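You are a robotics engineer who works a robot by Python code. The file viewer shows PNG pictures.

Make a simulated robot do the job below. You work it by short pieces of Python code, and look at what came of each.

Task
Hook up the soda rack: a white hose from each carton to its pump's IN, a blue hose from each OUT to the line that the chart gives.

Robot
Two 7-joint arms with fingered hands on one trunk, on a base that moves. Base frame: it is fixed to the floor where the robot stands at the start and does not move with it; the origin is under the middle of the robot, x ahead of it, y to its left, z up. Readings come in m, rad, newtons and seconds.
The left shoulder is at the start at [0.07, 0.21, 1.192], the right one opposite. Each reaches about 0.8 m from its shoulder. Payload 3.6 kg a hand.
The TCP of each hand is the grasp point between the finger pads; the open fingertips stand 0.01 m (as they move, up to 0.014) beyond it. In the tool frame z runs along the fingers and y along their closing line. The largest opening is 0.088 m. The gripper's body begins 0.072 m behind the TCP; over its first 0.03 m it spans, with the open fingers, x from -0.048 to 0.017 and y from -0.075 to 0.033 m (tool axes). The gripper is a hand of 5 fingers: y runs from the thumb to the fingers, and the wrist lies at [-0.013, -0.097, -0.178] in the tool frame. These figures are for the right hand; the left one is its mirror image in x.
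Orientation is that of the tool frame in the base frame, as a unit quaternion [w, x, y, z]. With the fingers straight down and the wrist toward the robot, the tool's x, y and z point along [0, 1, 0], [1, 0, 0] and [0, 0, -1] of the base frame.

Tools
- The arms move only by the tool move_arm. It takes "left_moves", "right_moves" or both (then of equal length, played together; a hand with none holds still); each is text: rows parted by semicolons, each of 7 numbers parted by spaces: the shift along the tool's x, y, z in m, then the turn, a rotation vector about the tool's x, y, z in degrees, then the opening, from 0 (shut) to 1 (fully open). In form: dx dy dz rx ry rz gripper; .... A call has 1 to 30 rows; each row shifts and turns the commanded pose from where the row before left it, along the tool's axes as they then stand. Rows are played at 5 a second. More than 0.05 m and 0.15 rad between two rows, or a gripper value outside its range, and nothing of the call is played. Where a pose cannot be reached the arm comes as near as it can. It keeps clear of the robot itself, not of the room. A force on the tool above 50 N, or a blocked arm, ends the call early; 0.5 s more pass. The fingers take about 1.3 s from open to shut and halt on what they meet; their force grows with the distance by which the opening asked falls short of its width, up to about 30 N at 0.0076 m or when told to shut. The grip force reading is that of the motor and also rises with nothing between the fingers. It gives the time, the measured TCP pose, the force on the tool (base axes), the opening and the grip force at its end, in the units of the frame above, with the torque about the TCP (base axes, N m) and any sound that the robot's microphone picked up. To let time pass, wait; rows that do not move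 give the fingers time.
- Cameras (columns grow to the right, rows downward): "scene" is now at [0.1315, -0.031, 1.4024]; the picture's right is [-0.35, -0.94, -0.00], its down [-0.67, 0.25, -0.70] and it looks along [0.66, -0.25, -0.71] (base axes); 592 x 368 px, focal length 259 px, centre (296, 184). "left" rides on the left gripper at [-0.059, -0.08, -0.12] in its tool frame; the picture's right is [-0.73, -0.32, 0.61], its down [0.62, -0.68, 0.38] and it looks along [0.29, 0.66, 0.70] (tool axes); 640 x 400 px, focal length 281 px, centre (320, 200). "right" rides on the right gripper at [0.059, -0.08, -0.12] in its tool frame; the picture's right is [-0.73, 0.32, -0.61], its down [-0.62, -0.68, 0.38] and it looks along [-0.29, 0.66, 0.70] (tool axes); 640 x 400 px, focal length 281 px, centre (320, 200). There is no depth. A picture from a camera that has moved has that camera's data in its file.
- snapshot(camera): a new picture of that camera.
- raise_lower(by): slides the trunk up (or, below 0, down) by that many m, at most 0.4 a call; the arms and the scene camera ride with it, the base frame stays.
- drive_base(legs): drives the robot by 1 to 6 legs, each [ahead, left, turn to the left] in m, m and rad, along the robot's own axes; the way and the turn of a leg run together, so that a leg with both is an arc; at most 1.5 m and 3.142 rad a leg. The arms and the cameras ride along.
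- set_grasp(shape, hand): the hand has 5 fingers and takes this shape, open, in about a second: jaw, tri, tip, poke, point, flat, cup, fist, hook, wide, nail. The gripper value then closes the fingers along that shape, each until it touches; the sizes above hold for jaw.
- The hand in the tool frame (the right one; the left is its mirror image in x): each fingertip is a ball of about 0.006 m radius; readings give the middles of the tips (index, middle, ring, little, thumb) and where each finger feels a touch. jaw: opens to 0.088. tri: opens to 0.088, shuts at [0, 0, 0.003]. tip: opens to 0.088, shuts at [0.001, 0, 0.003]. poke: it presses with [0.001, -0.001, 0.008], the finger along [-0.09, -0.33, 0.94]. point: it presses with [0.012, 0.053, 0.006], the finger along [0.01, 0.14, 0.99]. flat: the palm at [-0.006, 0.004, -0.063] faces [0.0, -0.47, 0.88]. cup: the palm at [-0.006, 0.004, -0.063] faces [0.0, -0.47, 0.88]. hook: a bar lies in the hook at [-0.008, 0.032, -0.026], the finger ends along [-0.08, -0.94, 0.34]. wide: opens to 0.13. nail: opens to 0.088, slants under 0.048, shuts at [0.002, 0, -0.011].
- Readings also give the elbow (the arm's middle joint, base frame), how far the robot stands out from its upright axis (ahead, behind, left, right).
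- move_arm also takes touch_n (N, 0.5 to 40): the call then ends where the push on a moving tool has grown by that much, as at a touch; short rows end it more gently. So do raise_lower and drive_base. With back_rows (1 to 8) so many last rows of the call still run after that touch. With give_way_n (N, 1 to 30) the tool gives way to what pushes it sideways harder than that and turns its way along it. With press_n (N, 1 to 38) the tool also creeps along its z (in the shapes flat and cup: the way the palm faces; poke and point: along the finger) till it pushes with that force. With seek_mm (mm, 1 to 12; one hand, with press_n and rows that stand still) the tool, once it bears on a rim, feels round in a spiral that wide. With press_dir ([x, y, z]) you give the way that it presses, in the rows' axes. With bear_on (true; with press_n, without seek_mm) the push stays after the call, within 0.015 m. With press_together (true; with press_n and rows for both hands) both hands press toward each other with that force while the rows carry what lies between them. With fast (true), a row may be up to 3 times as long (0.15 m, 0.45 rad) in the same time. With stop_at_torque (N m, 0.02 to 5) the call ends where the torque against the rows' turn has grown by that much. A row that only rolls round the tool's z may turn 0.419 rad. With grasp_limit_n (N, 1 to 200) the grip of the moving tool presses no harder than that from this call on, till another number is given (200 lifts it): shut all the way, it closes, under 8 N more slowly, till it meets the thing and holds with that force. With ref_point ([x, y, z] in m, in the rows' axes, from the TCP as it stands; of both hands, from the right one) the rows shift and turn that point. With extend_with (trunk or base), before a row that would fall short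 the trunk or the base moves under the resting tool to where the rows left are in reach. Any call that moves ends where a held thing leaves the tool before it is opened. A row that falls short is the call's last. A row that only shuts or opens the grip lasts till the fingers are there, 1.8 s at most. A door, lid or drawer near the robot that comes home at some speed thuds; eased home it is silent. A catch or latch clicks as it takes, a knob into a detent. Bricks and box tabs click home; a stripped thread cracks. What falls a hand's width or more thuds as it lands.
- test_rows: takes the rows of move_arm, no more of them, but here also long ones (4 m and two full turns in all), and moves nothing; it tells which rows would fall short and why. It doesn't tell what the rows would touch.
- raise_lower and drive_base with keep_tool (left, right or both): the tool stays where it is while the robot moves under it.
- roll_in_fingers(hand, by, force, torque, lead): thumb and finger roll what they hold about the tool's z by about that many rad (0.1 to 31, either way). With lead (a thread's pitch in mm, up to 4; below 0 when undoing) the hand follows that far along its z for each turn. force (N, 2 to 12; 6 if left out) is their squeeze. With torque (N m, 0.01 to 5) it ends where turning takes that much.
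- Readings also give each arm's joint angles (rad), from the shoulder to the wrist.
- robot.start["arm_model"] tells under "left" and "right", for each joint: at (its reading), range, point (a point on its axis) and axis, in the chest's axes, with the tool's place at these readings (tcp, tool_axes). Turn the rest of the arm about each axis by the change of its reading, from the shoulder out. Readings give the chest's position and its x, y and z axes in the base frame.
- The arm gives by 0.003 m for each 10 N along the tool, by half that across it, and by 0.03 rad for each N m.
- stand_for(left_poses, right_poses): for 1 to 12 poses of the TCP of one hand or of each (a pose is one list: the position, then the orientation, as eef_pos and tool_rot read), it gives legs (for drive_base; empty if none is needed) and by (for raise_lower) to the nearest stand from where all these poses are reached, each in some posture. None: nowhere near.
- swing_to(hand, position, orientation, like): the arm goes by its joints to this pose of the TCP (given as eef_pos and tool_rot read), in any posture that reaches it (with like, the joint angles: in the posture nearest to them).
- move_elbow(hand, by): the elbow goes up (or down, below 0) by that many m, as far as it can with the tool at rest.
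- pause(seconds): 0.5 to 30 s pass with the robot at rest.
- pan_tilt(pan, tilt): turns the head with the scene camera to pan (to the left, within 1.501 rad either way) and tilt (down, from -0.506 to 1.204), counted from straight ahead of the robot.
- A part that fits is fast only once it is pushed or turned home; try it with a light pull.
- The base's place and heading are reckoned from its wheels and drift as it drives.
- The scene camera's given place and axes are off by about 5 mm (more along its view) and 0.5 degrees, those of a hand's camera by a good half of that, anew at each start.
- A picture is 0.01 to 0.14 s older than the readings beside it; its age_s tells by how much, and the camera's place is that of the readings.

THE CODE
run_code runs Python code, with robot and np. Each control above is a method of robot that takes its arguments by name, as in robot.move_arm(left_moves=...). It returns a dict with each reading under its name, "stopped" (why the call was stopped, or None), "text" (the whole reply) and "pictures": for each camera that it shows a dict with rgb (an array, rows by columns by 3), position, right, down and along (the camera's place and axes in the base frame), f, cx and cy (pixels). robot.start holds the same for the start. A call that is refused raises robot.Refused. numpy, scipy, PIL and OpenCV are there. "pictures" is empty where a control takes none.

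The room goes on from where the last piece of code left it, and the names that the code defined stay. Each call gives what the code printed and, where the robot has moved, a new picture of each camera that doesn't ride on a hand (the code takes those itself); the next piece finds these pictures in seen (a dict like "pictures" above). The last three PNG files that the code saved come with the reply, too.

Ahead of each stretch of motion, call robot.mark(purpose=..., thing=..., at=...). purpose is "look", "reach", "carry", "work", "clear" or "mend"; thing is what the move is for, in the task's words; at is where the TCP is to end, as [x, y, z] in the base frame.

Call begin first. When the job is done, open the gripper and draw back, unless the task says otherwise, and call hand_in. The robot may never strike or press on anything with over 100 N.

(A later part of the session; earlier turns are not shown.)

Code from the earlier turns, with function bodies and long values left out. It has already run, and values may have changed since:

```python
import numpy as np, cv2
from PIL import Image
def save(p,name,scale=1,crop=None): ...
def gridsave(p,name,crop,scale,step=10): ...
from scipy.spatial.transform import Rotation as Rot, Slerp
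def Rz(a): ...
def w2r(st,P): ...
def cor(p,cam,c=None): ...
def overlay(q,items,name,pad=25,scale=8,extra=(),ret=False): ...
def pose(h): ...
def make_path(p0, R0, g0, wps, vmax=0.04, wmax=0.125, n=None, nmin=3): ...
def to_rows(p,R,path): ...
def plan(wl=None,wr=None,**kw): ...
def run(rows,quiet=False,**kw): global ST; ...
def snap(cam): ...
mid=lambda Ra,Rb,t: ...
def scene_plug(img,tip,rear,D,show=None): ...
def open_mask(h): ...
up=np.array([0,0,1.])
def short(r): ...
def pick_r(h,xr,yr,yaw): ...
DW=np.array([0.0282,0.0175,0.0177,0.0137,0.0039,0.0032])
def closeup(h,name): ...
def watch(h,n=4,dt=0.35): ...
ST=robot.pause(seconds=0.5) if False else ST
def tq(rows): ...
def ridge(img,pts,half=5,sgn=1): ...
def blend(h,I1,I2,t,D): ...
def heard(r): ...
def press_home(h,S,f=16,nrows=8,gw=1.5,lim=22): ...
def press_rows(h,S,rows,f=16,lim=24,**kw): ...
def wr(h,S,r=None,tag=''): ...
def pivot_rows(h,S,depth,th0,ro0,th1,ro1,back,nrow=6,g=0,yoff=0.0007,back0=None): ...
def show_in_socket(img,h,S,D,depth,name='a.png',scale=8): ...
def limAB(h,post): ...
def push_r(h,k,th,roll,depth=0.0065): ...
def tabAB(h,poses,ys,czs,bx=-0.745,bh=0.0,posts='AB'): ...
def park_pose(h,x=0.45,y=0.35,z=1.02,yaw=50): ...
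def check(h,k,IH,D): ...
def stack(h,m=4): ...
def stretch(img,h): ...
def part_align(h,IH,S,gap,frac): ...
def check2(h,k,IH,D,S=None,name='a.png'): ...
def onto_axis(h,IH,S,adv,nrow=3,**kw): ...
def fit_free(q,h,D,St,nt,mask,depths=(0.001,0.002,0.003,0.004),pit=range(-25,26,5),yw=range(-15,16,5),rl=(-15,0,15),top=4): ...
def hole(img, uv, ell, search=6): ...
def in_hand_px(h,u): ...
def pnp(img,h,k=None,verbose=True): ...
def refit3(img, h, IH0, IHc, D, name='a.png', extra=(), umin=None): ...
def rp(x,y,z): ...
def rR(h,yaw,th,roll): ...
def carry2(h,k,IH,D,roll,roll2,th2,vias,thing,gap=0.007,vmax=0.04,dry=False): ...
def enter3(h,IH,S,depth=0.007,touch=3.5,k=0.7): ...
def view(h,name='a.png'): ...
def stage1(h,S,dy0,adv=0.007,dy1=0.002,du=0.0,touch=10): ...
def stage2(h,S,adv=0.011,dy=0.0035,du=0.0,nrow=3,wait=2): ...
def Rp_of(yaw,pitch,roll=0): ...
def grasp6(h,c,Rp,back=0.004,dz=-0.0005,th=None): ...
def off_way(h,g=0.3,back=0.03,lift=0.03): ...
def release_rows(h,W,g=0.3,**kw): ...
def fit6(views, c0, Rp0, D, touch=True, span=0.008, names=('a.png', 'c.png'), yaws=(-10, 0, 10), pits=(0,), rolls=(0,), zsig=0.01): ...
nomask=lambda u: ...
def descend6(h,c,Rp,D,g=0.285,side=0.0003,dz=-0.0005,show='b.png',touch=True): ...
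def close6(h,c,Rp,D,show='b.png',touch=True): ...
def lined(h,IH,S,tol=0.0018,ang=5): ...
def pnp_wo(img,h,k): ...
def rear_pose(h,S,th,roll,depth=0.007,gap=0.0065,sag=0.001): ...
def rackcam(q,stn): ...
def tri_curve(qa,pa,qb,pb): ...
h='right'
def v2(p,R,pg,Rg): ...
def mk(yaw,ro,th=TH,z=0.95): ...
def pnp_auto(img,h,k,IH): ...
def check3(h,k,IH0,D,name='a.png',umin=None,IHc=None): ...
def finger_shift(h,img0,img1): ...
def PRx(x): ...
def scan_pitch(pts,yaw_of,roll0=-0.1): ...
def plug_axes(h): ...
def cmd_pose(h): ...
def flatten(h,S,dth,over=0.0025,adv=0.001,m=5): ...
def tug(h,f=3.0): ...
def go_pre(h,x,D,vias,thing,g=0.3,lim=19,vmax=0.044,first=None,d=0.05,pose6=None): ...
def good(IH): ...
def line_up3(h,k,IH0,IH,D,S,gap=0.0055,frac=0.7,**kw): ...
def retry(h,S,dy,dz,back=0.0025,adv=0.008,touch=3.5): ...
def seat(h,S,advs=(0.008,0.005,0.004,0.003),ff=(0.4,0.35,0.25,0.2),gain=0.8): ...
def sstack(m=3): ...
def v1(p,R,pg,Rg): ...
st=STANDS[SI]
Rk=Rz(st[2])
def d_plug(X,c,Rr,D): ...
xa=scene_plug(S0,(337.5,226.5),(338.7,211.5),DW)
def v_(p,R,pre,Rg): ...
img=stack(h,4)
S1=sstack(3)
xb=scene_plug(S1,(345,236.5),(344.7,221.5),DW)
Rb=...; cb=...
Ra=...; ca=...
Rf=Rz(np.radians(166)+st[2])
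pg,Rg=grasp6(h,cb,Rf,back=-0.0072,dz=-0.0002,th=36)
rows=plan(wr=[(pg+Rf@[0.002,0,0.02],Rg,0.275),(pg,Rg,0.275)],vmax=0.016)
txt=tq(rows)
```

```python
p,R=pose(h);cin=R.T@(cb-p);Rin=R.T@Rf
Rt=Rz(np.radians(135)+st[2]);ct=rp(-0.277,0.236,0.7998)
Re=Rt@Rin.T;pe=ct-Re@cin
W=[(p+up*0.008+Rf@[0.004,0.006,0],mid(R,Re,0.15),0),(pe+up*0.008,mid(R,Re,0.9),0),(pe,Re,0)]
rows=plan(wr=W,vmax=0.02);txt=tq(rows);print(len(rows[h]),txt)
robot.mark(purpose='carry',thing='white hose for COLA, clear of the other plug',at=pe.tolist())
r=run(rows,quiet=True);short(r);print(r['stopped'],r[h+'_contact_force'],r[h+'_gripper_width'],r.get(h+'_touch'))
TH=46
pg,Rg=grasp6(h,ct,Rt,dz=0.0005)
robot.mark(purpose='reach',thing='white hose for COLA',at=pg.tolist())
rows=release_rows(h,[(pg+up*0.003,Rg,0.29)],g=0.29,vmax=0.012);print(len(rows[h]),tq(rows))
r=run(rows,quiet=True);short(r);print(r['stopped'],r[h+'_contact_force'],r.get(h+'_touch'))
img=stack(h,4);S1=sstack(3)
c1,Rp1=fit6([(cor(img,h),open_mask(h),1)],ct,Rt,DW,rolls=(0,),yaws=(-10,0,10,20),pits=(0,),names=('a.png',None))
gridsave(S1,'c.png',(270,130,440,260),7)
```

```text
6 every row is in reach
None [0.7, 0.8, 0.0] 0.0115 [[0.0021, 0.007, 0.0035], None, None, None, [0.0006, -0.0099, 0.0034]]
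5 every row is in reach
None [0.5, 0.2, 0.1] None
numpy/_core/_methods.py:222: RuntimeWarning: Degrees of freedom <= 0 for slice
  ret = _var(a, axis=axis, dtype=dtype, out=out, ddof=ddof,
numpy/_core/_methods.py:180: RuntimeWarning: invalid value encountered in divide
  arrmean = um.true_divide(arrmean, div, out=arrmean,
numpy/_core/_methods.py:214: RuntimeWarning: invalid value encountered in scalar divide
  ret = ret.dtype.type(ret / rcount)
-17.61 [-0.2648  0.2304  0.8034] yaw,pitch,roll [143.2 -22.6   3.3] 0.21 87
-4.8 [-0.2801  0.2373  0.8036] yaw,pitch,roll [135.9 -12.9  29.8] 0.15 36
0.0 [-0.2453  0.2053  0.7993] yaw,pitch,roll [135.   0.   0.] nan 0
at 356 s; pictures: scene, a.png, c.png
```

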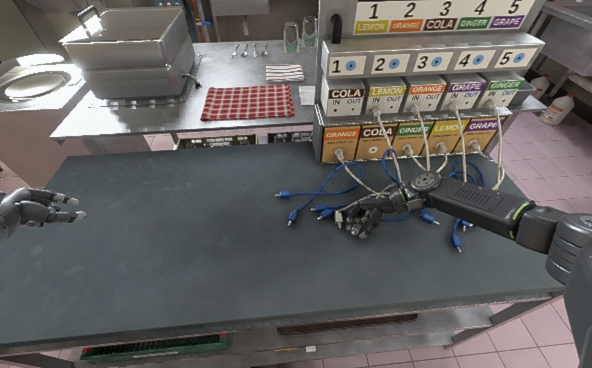

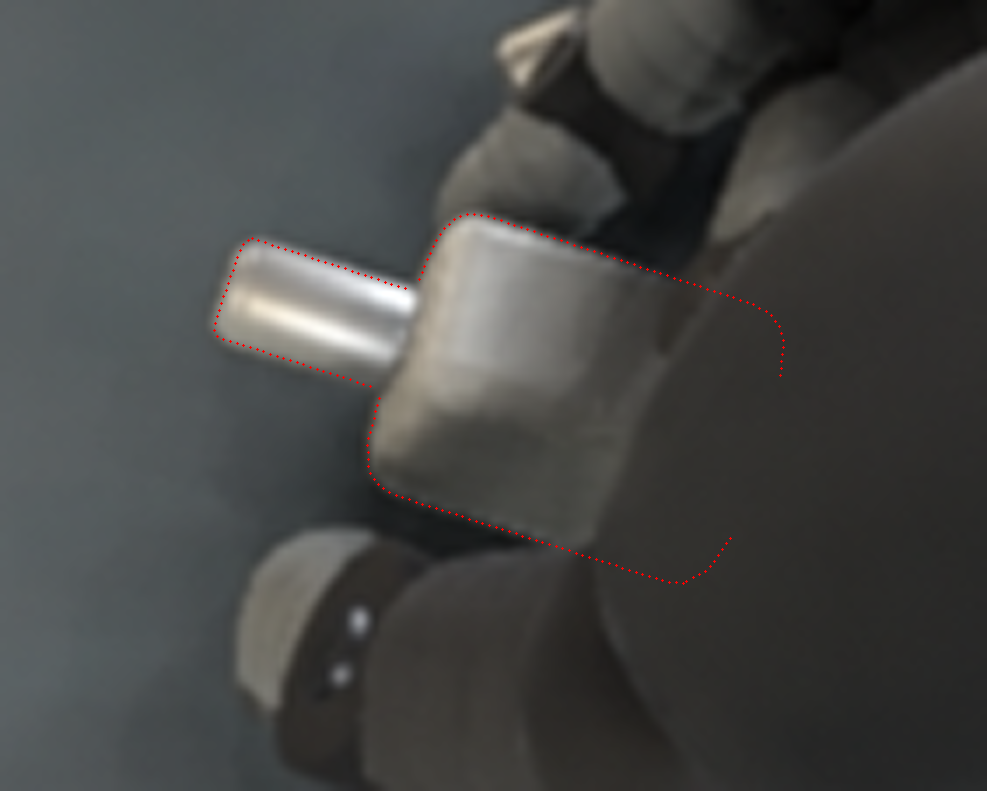

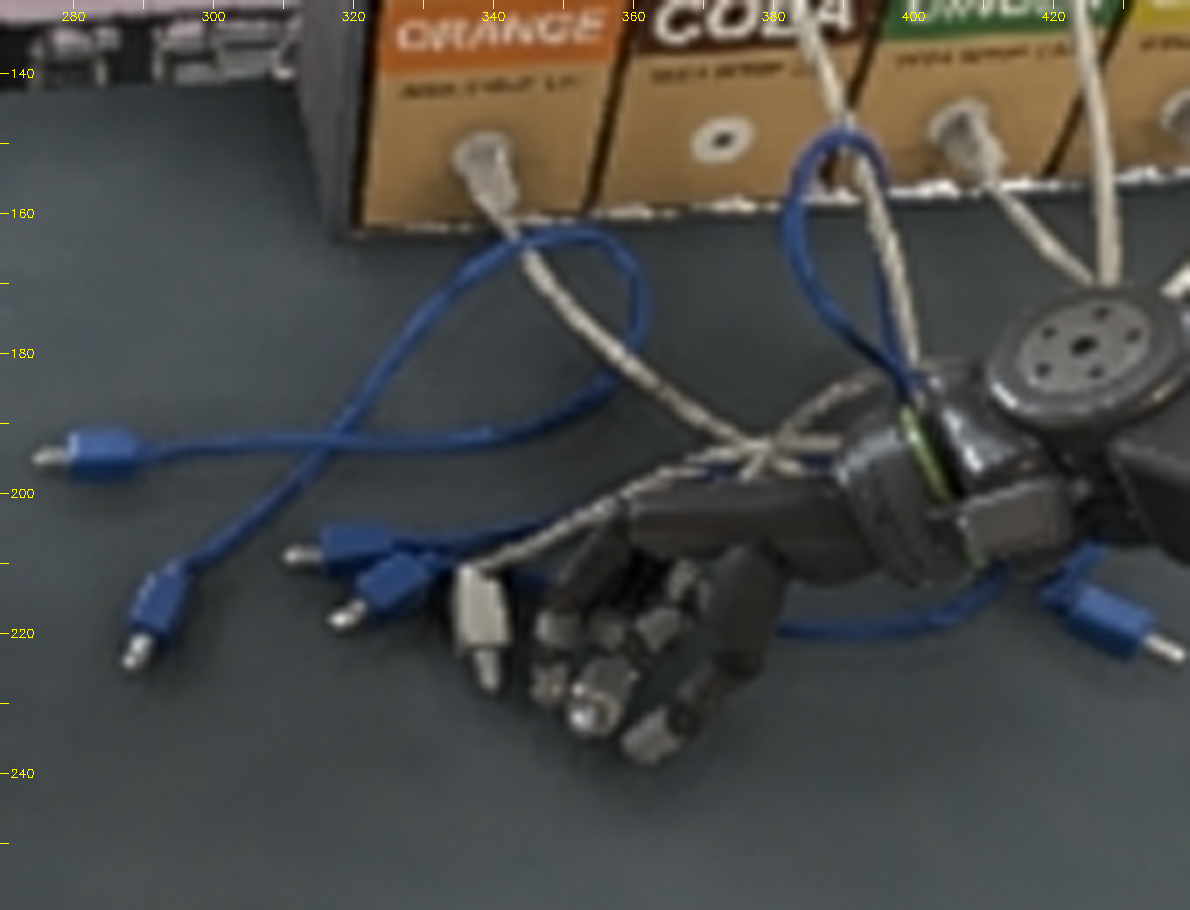

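```python
TH=44
Rt=Rz(np.radians(143)+st[2]);ct=rp(-0.265,0.2305,0.7995)
pg,Rg=grasp6(h,ct,Rt,dz=0.0)
rows=plan(wr=[(pg+up*0.024+Rt@[-0.005,0,0],Rg,0.29)],vmax=0.016);print(len(rows[h]),tq(rows))
r=run(rows,quiet=True);short(r);print(r['stopped'],r[h+'_contact_force'],r.get(h+'_touch'))
img=stack(h,4);S1=sstack(3)
c1,Rp1=fit6([(cor(img,h),open_mask(h),1)],ct,Rt,DW,rolls=(0,),yaws=(-10,0,10),pits=(-20,-10,0),names=('a.png',None))
gridsave(S1,'c.png',(300,170,420,260),9)
```

```text
4 every row is in reach
None [-0.9, 0.7, -0.2] None
-8.8 [-0.2556  0.224   0.8017] yaw,pitch,roll [-178.1   12.3    2.8] 0.33 33
-2.38 [-0.2582  0.2463  0.8007] yaw,pitch,roll [120.4   0.1  18. ] 0.67 25
0.0 [0.1717 0.0081 0.7993] yaw,pitch,roll [143.   0.  -0.] nan 0
at 358 s; pictures: scene, a.png, c.png
```

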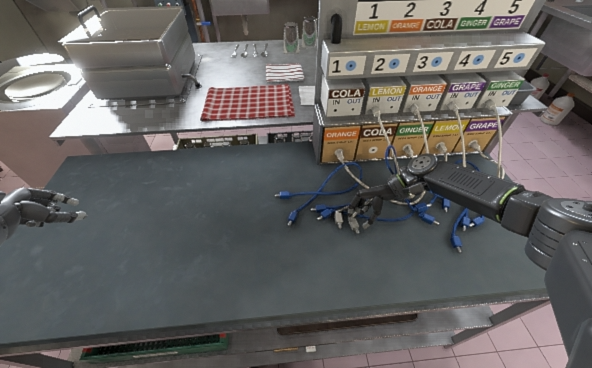

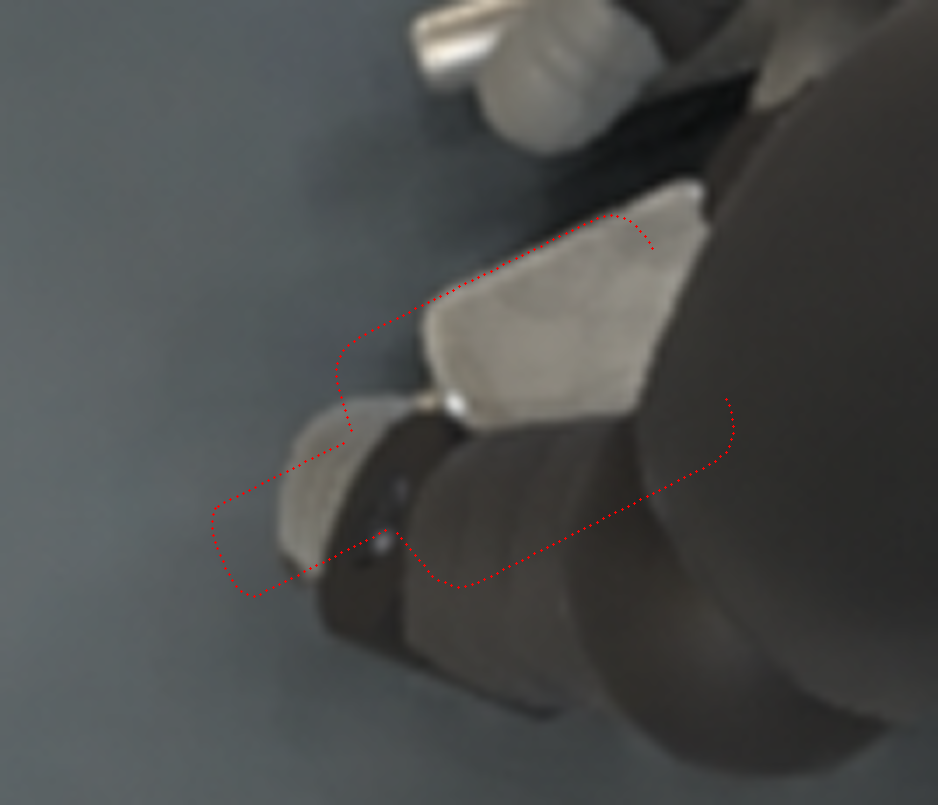

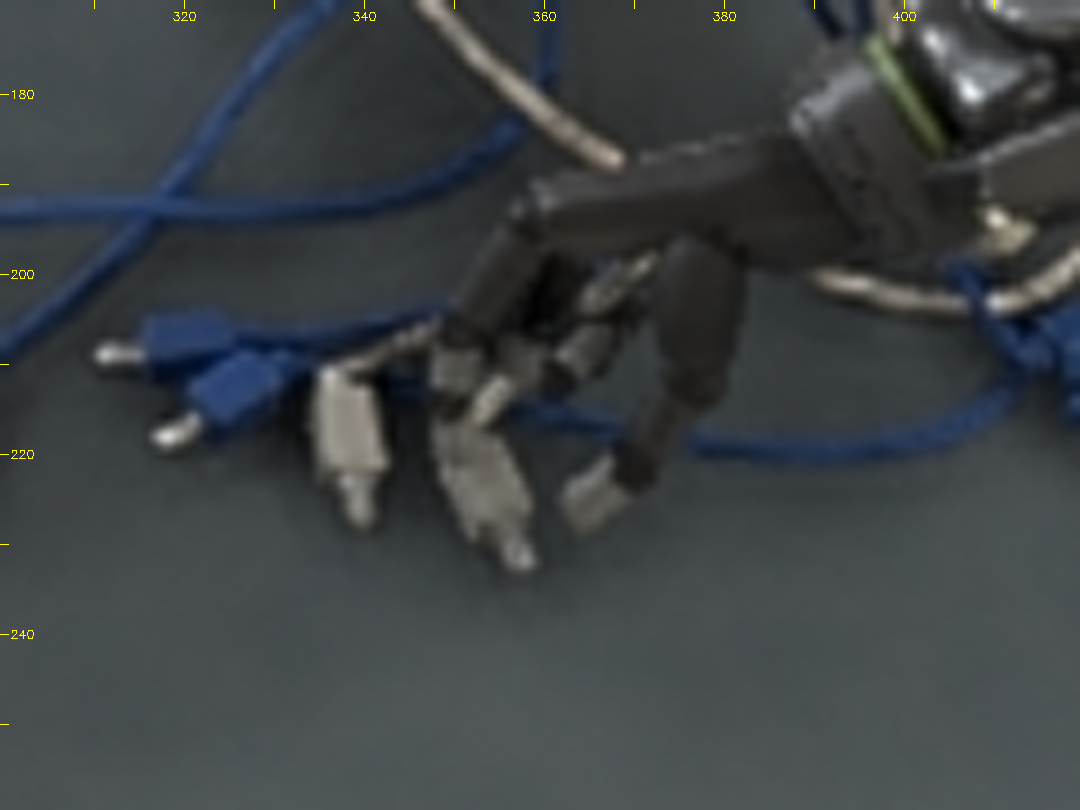

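```python
xb=scene_plug(S1,(357,233),(352,218.5),DW)
c1,Rp1=fit6([(cor(img,h),open_mask(h),1),(cor(S1,'scene'),nomask,0.5)],xb[[0,1,3]],Rz(xb[2]),DW,rolls=(-15,0,15),yaws=(-10,0,10),pits=(0,10,20),names=('a.png','c.png'),span=0.004)
print(ST['chest'] if 'chest' in ST else [k for k in ST.keys()])
for th in (35,40,45):
    TH=th;print('TH',th)
    tabAB(h,[pick_r(h,-0.243,0.225,y) for y in (170,180,190)],[0.424,0.33,0.25],[1.12,1.18,1.26,1.33],posts='A')
TH=45
```

```text
scene plug [ 0.6864 -0.2213  3.0409] -> [ 0.6863 -0.2208  3.1649  0.7993] 181.3 0.19 22 rack frame [-0.246  0.23   0.799]
-17.71 [-0.2483  0.227   0.7996] yaw,pitch,roll [-171.3    0.    -3.1] 0.09 44
-17.7 [-0.2482  0.227   0.7993] yaw,pitch,roll [-171.3    0.     0. ] 0.09 44
-17.69 [-0.2483  0.2269  0.7998] yaw,pitch,roll [-171.3    0.    -5.9] 0.1 44
['stopped', 'text', 'time_s', 'left_eef_pos', 'left_tool_rot', 'left_contact_force', 'left_wrist_torque', 'left_gripper_width', 'left_grip_force', 'left_shape', 'left_fingertips', 'left_joint angles', 'left_elbow', 'right_eef_pos', 'right_tool_rot', 'right_contact_force', 'right_wrist_torque', 'right_gripper_width', 'right_grip_force', 'right_shape', 'right_fingertips', 'right_joint angles', 'right_elbow', "right joints allow a turn about the tool's z of", 'trunk travel left (down, up)', 'robot x, y, heading', 'stands out', 'chest position', 'chest axes', 'head pan, tilt', 'pictures']
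TH 35
A cz 1.12  0.42:  .   .   .  |  0.33:  .   .   .  |  0.25:  .   .   . 
A cz 1.18  0.42:  .   .   .  |  0.33:  .   .   .  |  0.25:  .   .   . 
A cz 1.26  0.42:  .   .   .  |  0.33:  .   .   .  |  0.25:  .   .   . 
A cz 1.33  0.42:  .   .   .  |  0.33:  .   .   .  |  0.25:  .   .   . 
TH 40
A cz 1.12  0.42:  .   .   .  |  0.33:  .   .   .  |  0.25:  .   .   . 
A cz 1.18  0.42:  .   .   .  |  0.33:  .   .   .  |  0.25:  .   .   . 
A cz 1.26  0.42:  .   .   .  |  0.33:  .   .   .  |  0.25:  .   .   . 
A cz 1.33  0.42:  .   .   .  |  0.33:  .   .   .  |  0.25:  .   .   . 
TH 45
A cz 1.12  0.42:  .   .   .  |  0.33:  .   .   .  |  0.25:  .   .   . 
A cz 1.18  0.42:  .   .   .  |  0.33:  .   .   .  |  0.25:  .   .   . 
A cz 1.26  0.42:  .   .   .  |  0.33:  .   .   .  |  0.25:  .   .   . 
A cz 1.33  0.42:  .   .   .  |  0.33:  .   .   .  |  0.25:  .   .   .
at 358 s; pictures: a.png, c.png
```

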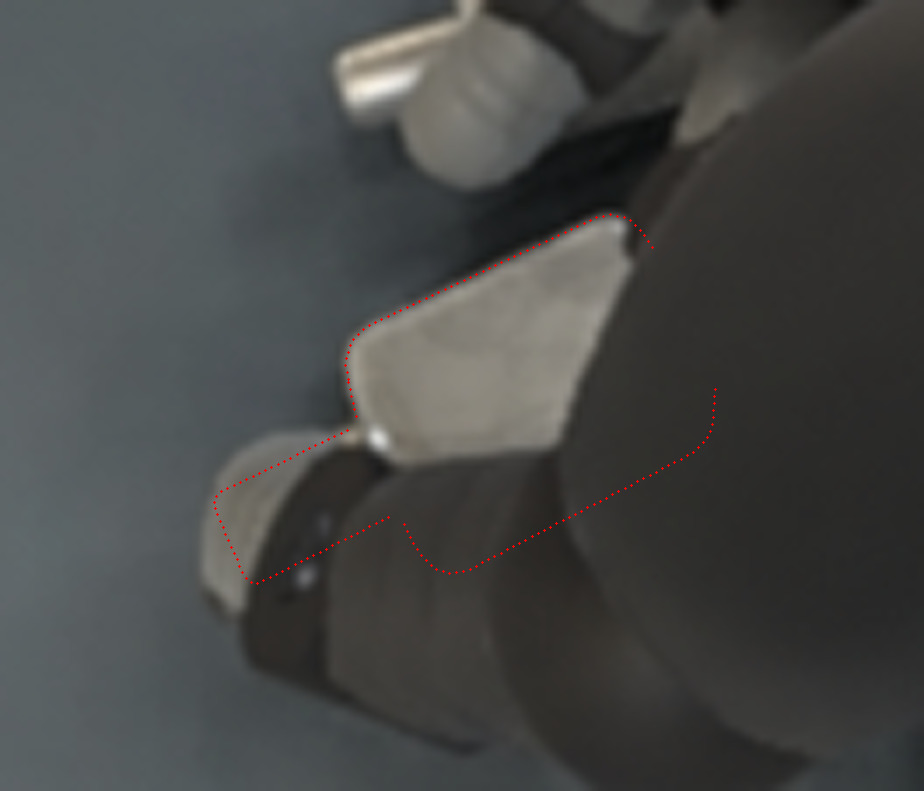

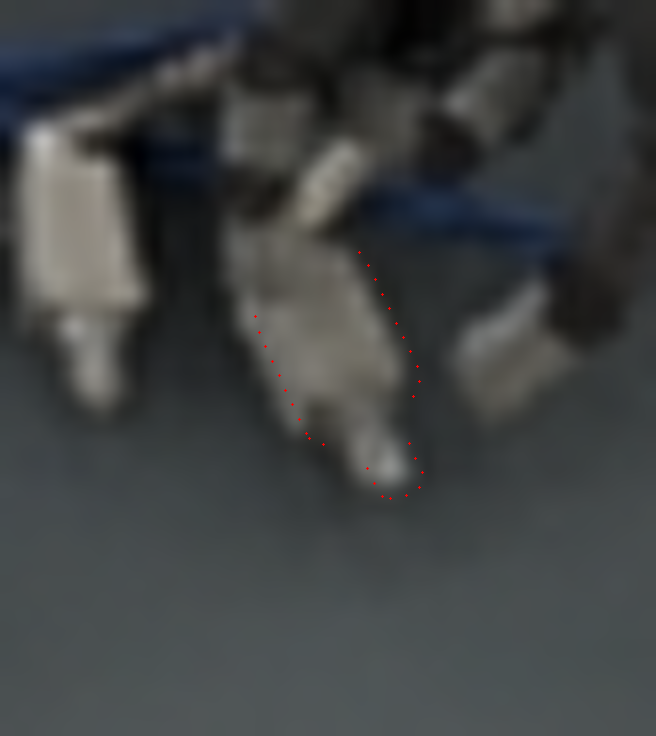

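```python
p,R=pose(h)
for th in (15,20,25,30,35):
  for yaw in (176,182,188):
    Rf=Rz(np.radians(yaw)+st[2]);pg,Rg=grasp6(h,c1,Rf,back=0.004,dz=0,th=th)
    path=make_path(p,R,0.3,[(pg+up*0.022,Rg,0.3),(pg,Rg,0.3)],vmax=0.02)
    print(th,yaw,len(path),tq({h:to_rows(p,R,path)}))
```

```text
15 176 9 every row is in reach
15 182 10 every row is in reach
15 188 11 every row is in reach
20 176 9 every row is in reach
20 182 10 every row is in reach
20 188 10 every row is in reach
25 176 8 every row is in reach
25 182 9 every row is in reach
25 188 10 every row is in reach
30 176 8 every row is in reach
30 182 9 right hand would fall short: row 9 (row 9: joint 5, 6 at its end (1 is at the shoulder); short by 0.007 m and 0.0 rad; the last pose is in reach with 
30 188 10 right hand would fall short: row 7, 9 (row 7: joint 5, 6 at its end (1 is at the shoulder); short by 0.002 m and 0.052 rad; no clear posture reaches t
35 176 8 right hand would fall short: row 6 (row 6: joint 5, 6 at its end (1 is at the shoulder); short by 0.008 m and 0.07 rad; no clear posture reaches the l
35 182 9 right hand would fall short: row 5, 6, 7 (row 5: joint 5, 6 at its end (1 is at the shoulder); short by 0.003 m and 0.052 rad; no clear posture reache
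35 188 10 right hand would fall short: row 5, 6, 7, 8, 10 (row 5: joint 5, 6 at its end (1 is at the shoulder); short by 0.004 m and 0.052 rad; no clear posture
at 358 s; pictures: scene
```

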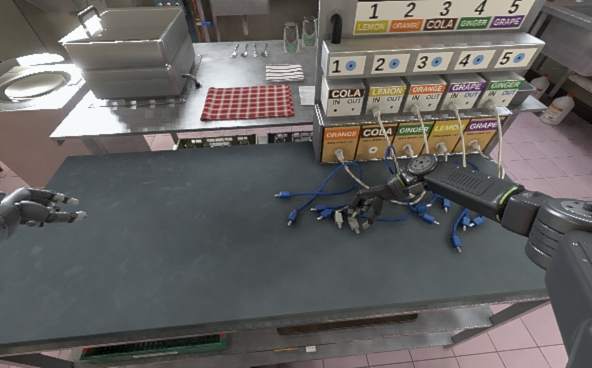

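```python
Rf=Rz(np.radians(186)+st[2]);pg,Rg=grasp6(h,c1,Rf,back=0.003,dz=-0.0003,th=23);pg=pg+Rg[:,1]*0.0005
rows=plan(wr=[(pg+up*0.022,Rg,0.3),(pg,Rg,0.29)],vmax=0.02);txt=tq(rows);print(len(rows[h]),txt)
robot.mark(purpose='reach',thing='white hose for COLA',at=pg.tolist())
r=run(rows,quiet=True,grasp_limit_n=5);short(r);p,R=pose(h);print('err',(Rf.T@(p-pg)*1e3).round(1),r[h+'_contact_force'],r.get(h+'_touch'),r['stopped'],r[h+'_joint angles'])
img=stack(h,3)
c2_,Rp2=fit6([(cor(img,h),open_mask(h),1)],c1,Rp1,DW,rolls=(0,),yaws=(-10,0,10),pits=(0,),names=('a.png',None),span=0.005)
print('pinch in plug frame',(Rp2.T@(p+R@[0,-0.001,0.003]-c2_)*1e3).round(1))
```

```text
10 every row is in reach
err [-0.   0.3  0.9] [0.0, 0.3, 0.3] None None [1.229, 0.553, -1.703, 0.857, 2.278, -1.414, -1.428]
-5.86 [-0.2406  0.2328  0.8048] yaw,pitch,roll [-155.1  -24.9  -19.5] 0.56 40
-0.99 [-0.2442  0.2306  0.7996] yaw,pitch,roll [-171.3    0.    -3.1] nan 0
0.0 [-1.3128 -0.025   0.7996] yaw,pitch,roll [-171.3    0.    -3.1] nan 0
pinch in plug frame [ 4.2  5.9 -5.3]
at 360 s; pictures: scene, a.png
```

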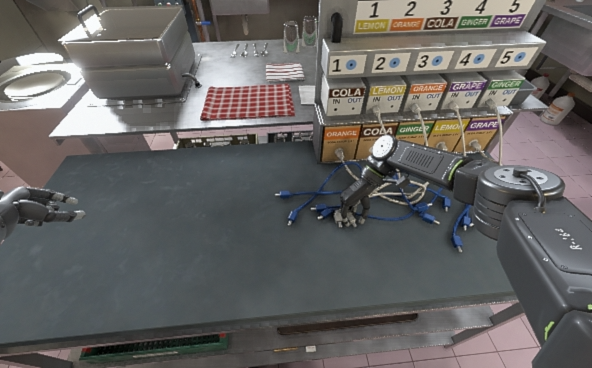

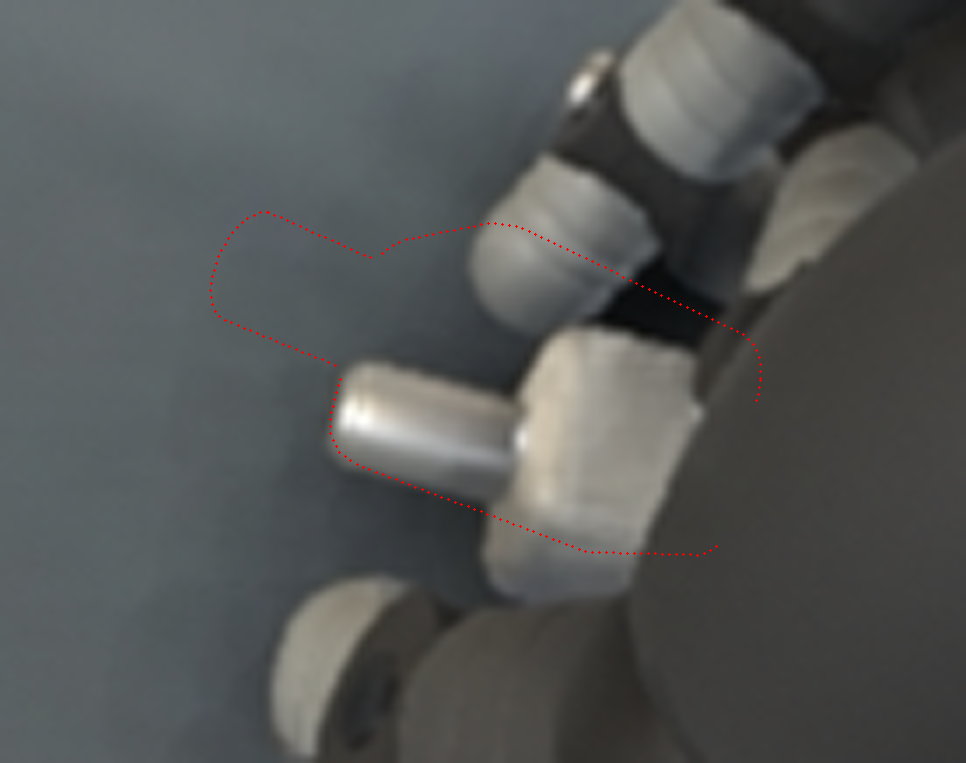

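```python
S1=sstack(3)
c2_,Rp2=fit6([(cor(img,h),open_mask(h),1)],c1+Rf@[-0.02,0,0],Rp1,DW,rolls=(0,),yaws=(-10,0,10),pits=(0,),names=('a.png',None),span=0.008)
print('pinch in plug frame',(Rp2.T@(p+R@[0,-0.001,0.003]-c2_)*1e3).round(1))
gridsave(S1,'c.png',(290,110,470,250),6)
save(snap('left'),'b.png',2)
```

```text
-17.75 [-0.2273  0.2318  0.8027] yaw,pitch,roll [-174.6   17.3    4.5] 0.22 80
-17.73 [-0.2275  0.2346  0.7994] yaw,pitch,roll [-161.9   -0.    -0.9] 0.25 77
-17.62 [-0.2275  0.2342  0.7997] yaw,pitch,roll [-163.6    2.1    0. ] 0.27 79
pinch in plug frame [18.2  3.8  2.9]
at 360 s; pictures: a.png, c.png, b.png
```

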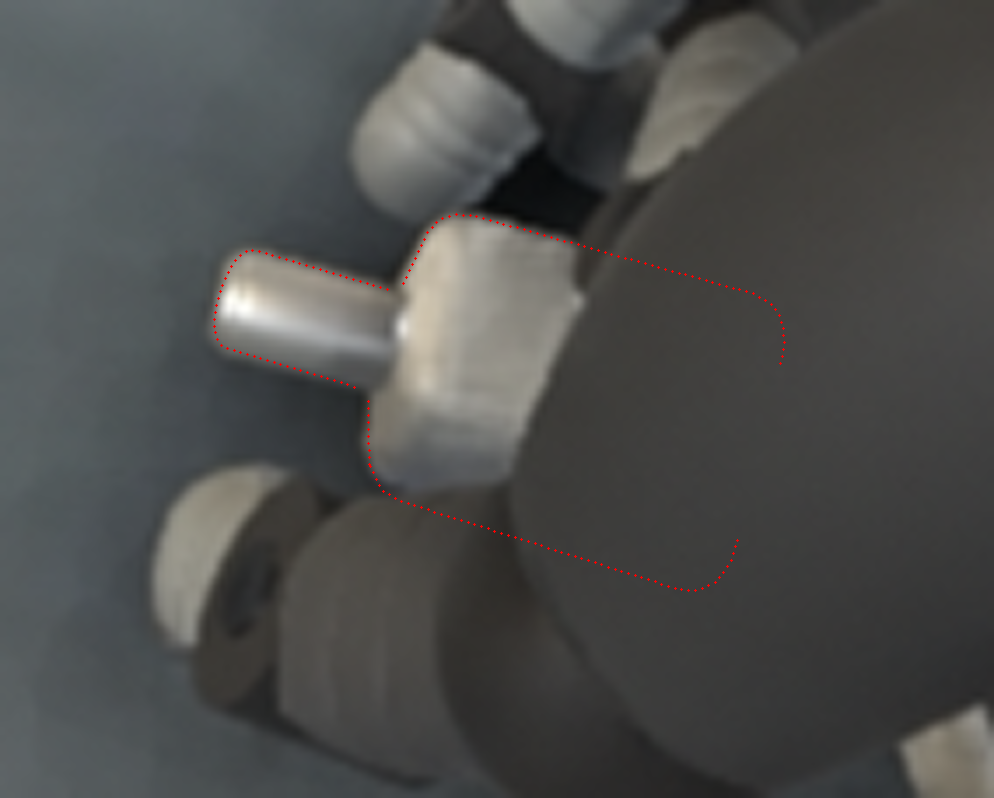

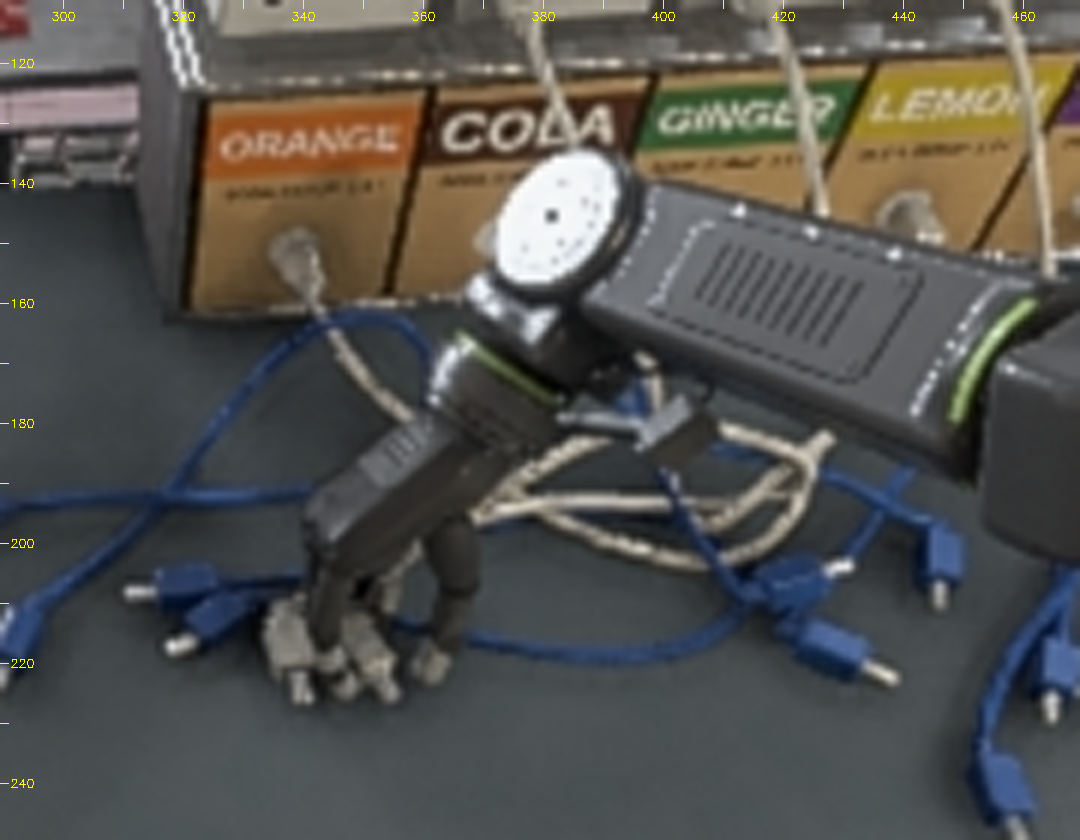

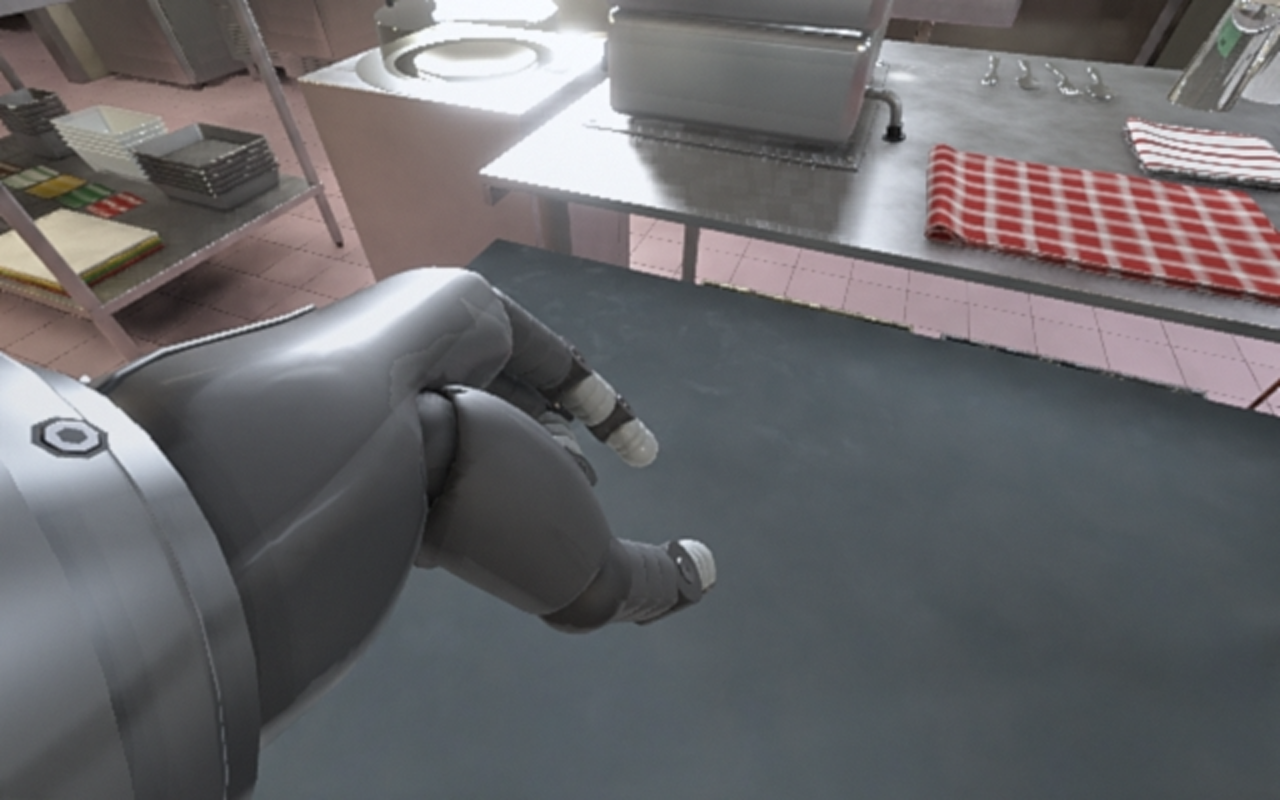

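```python
qs=cor(S1,'scene');ims=[]
for cc,e in (((-0.2273,0.2318,0.8027),(-174.6,17.3,4.5)),((-0.2275,0.2346,0.7994),(-161.9,0,-0.9))):
    ims.append(cv2.resize(overlay(qs,[(rp(*cc),Rk@Rot.from_euler('ZYX',e,degrees=True).as_matrix(),DW)],None,18,14,ret=True),(640,760)))
Image.fromarray(np.concatenate(ims,1)).save('a.png')
gridsave(S1,'b.png',(325,195,375,235),22,5)
```

```text
at 360 s; pictures: a.png, b.png
```

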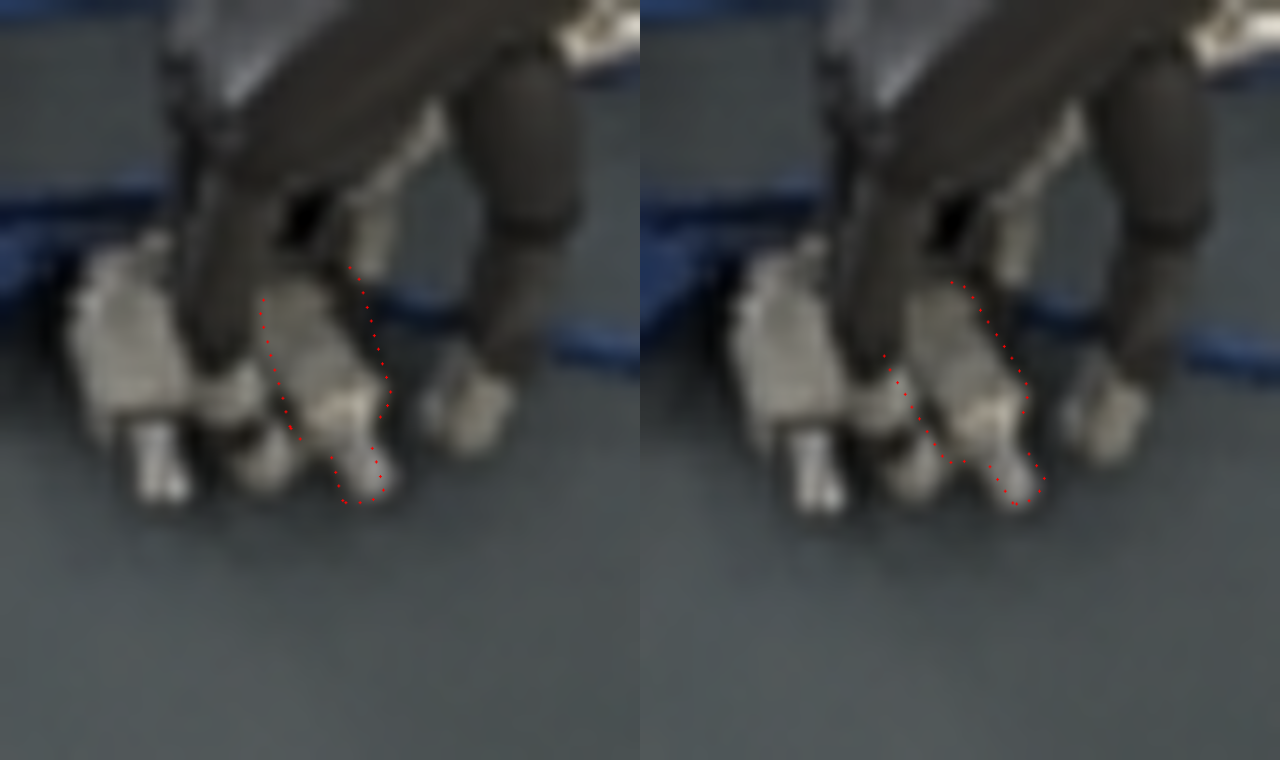

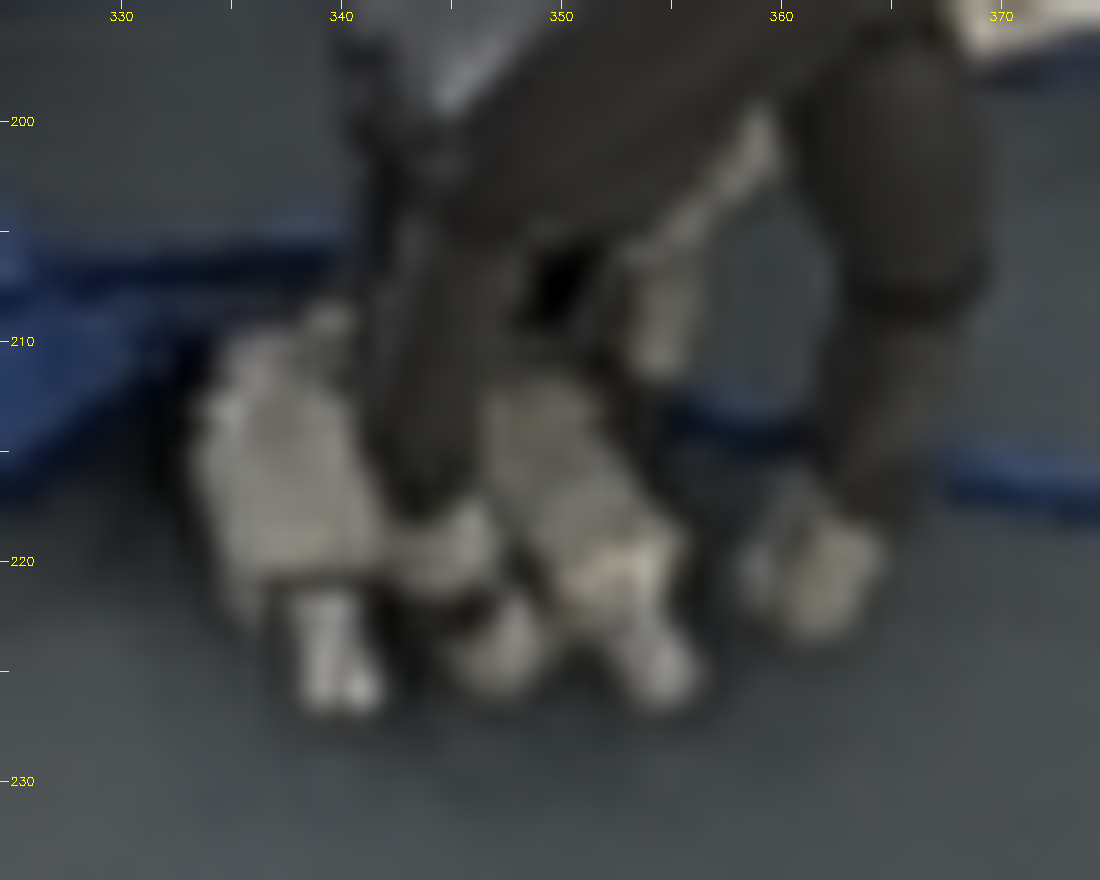

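```python
c1=rp(-0.2275,0.2343,0.7996);p,R=pose(h)
for th in (10,14,18,22):
  for yaw in (188,193,198):
    Rf=Rz(np.radians(yaw)+st[2]);pg,Rg=grasp6(h,c1,Rf,back=0.002,dz=0.0,th=th)
    path=make_path(p,R,0.3,[(pg,Rg,0.3)],vmax=0.01)
    print(th,yaw,len(path),tq({h:to_rows(p,R,path)}))
```

```text
10 188 4 every row is in reach
10 193 4 every row is in reach
10 198 4 every row is in reach
14 188 4 every row is in reach
14 193 4 every row is in reach
14 198 4 every row is in reach
18 188 4 every row is in reach
18 193 4 every row is in reach
18 198 4 every row is in reach
22 188 4 every row is in reach
22 193 4 right hand would fall short: row 4 (row 4: joint 5, 6 at its end (1 is at the shoulder); short by 0.005 m and 0.017 rad; the last pose is in reach wit
22 198 4 right hand would fall short: row 3 (row 3: joint 5, 6 at its end (1 is at the shoulder); short by 0.006 m and 0.07 rad; no clear posture reaches the l
at 360 s; pictures: scene
```

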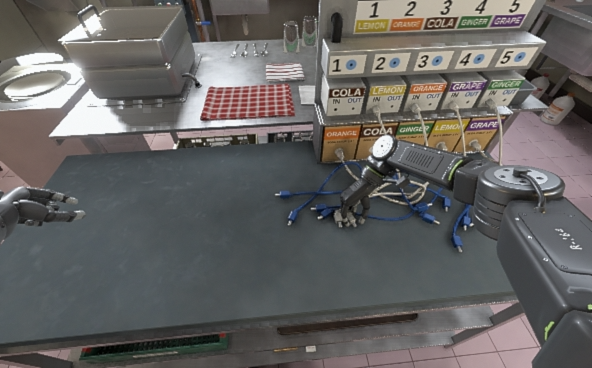

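```python
Rf=Rz(np.radians(196)+st[2]);pg,Rg=grasp6(h,c1,Rf,back=0.003,dz=0.0002,th=15);pg=pg+Rg[:,1]*0.0003
rows=plan(wr=[(pg,Rg,0.29)],vmax=0.008);txt=tq(rows);print(len(rows[h]),txt)
r=run(rows,quiet=True);short(r);p,R=pose(h);print('err',(Rf.T@(p-pg)*1e3).round(1),r[h+'_contact_force'],r.get(h+'_touch'),r['stopped'],r[h+'_joint angles'])
img=stack(h,3);S1=sstack(3)
c2_,Rp2=fit6([(cor(img,h),open_mask(h),1)],c1,Rf,DW,rolls=(0,),yaws=(-10,0,10),pits=(0,),names=('a.png',None),span=0.006)
print('pinch in plug frame',(Rp2.T@(p+R@[0,-0.001,0.003]-c2_)*1e3).round(1))
gridsave(S1,'b.png',(325,195,375,235),22,5)
```

```text
5 every row is in reach
err [ 0.9 -0.2 -0.7] [0.8, -0.5, 0.4] None None [1.258, 0.489, -1.733, 0.794, 2.257, -1.421, -1.627]
-17.71 [-0.2275  0.2346  0.8015] yaw,pitch,roll [-167.3    8.5   -8.7] 0.25 134
-17.71 [-0.2278  0.2356  0.8   ] yaw,pitch,roll [-161.8    0.3   -7.3] 0.24 142
-17.71 [-0.2278  0.2356  0.8   ] yaw,pitch,roll [-161.9    0.3   -7.3] 0.24 142
pinch in plug frame [-1.6  1.1 -2.6]
at 362 s; pictures: scene, a.png, b.png
```

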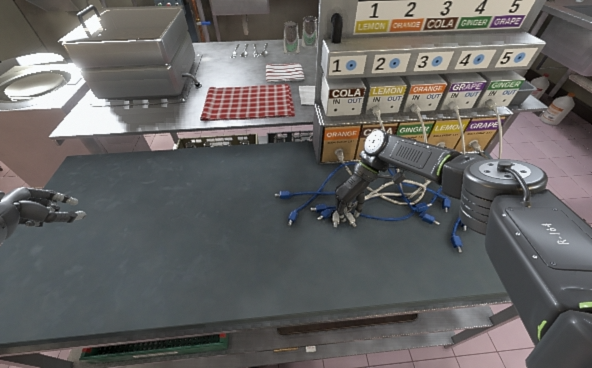

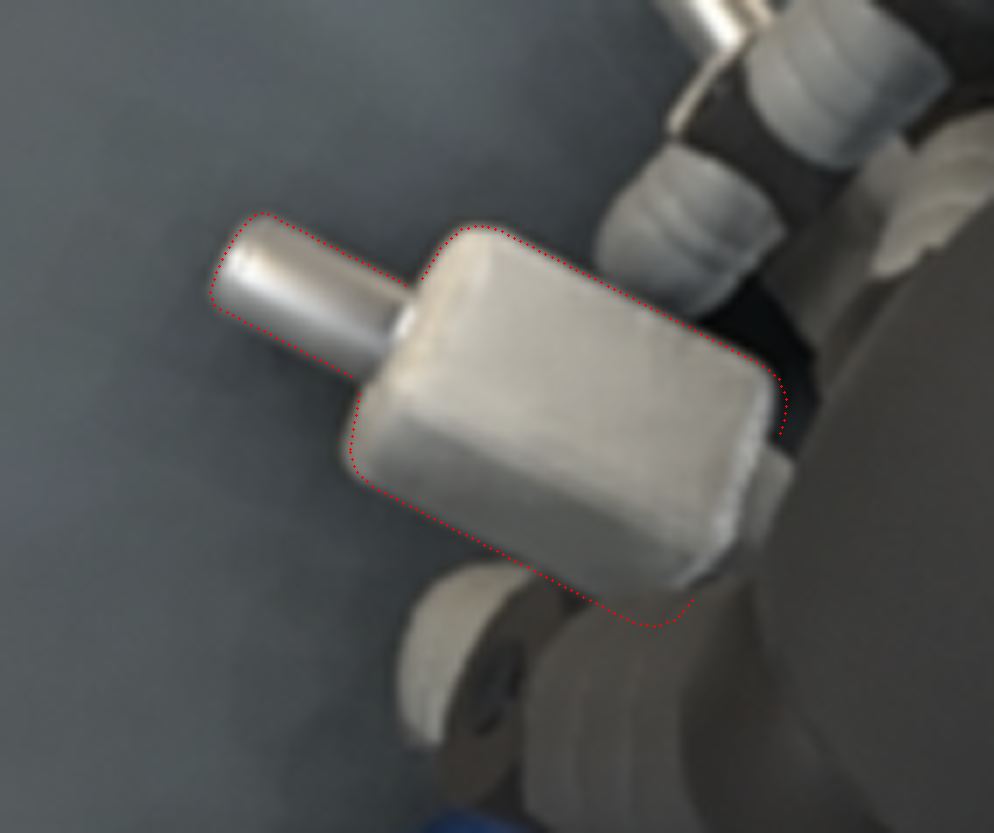

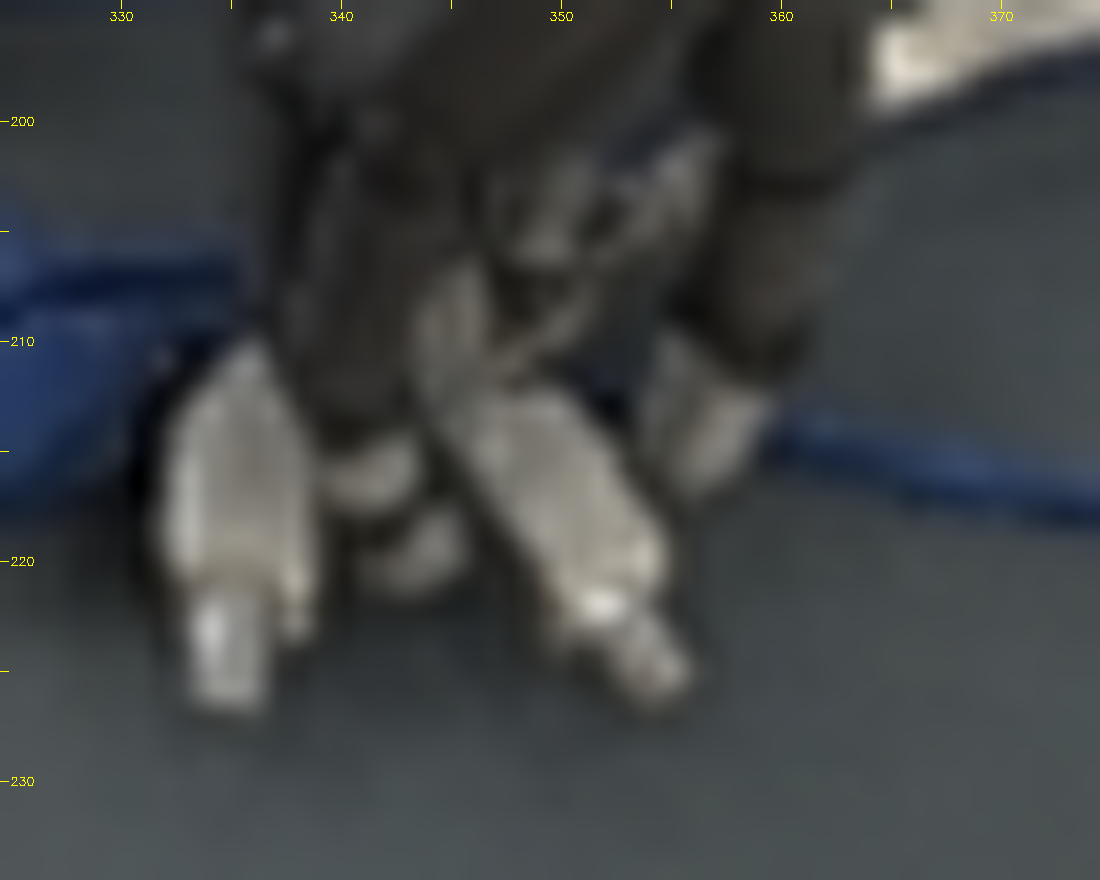

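```python
r=run({h:['0 0 0 0 0 0 0']},quiet=True,grasp_limit_n=5);print('closed',r[h+'_gripper_width'],r[h+'_grip_force'],r.get(h+'_touch'),np.array(r[h+'_fingertips'])[[0,4]].tolist())
p,R=pose(h);piv=np.array([0,-0.001,0.003]);P0=w2r(st,p+R@piv);print(P0)
if r[h+'_gripper_width']>0.008:
    def PP(x,y,z,yaw,th):
        R_=rR(h,yaw,th,0);return (rp(x,y,z)-R_@piv,R_,0)
    z0=P0[2]
    W=[PP(-0.25,0.228,z0+0.001,172,17),PP(-0.268,0.228,z0+0.0002,150,27),PP(-0.275,0.23,z0-0.0002,135,47)]
    rows=plan(wr=W,vmax=0.02);txt=tq(rows);print(len(rows[h]),txt)
    if 'every row' in txt:
        robot.mark(purpose='carry',thing='white hose for COLA, turned on the table',at=W[-1][0].tolist())
        r=run(rows,quiet=True);short(r);print(r['stopped'],r[h+'_contact_force'],r[h+'_gripper_width'],r[h+'_grip_force'],r.get(h+'_touch'))
        p,R=pose(h);print(w2r(st,p+R@piv))
view(h)
```

```text
closed 0.0099 4.7 [[-0.0001, 0.0063, 0.0042], None, None, None, [-0.0002, -0.0099, 0.0024]] [[0.0, 0.0108, 0.0036], [-0.0003, -0.0135, 0.0033]]
[-0.2253  0.2341  0.799 ]
12 every row is in reach
None [0.9, -0.2, 1.0] 0.0095 4.6 [[0.0018, 0.0067, 0.0026], None, None, None, [0.0012, -0.0103, 0.0031]]
[-0.2755  0.2302  0.8006]
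at 366 s; pictures: scene, a.png
```

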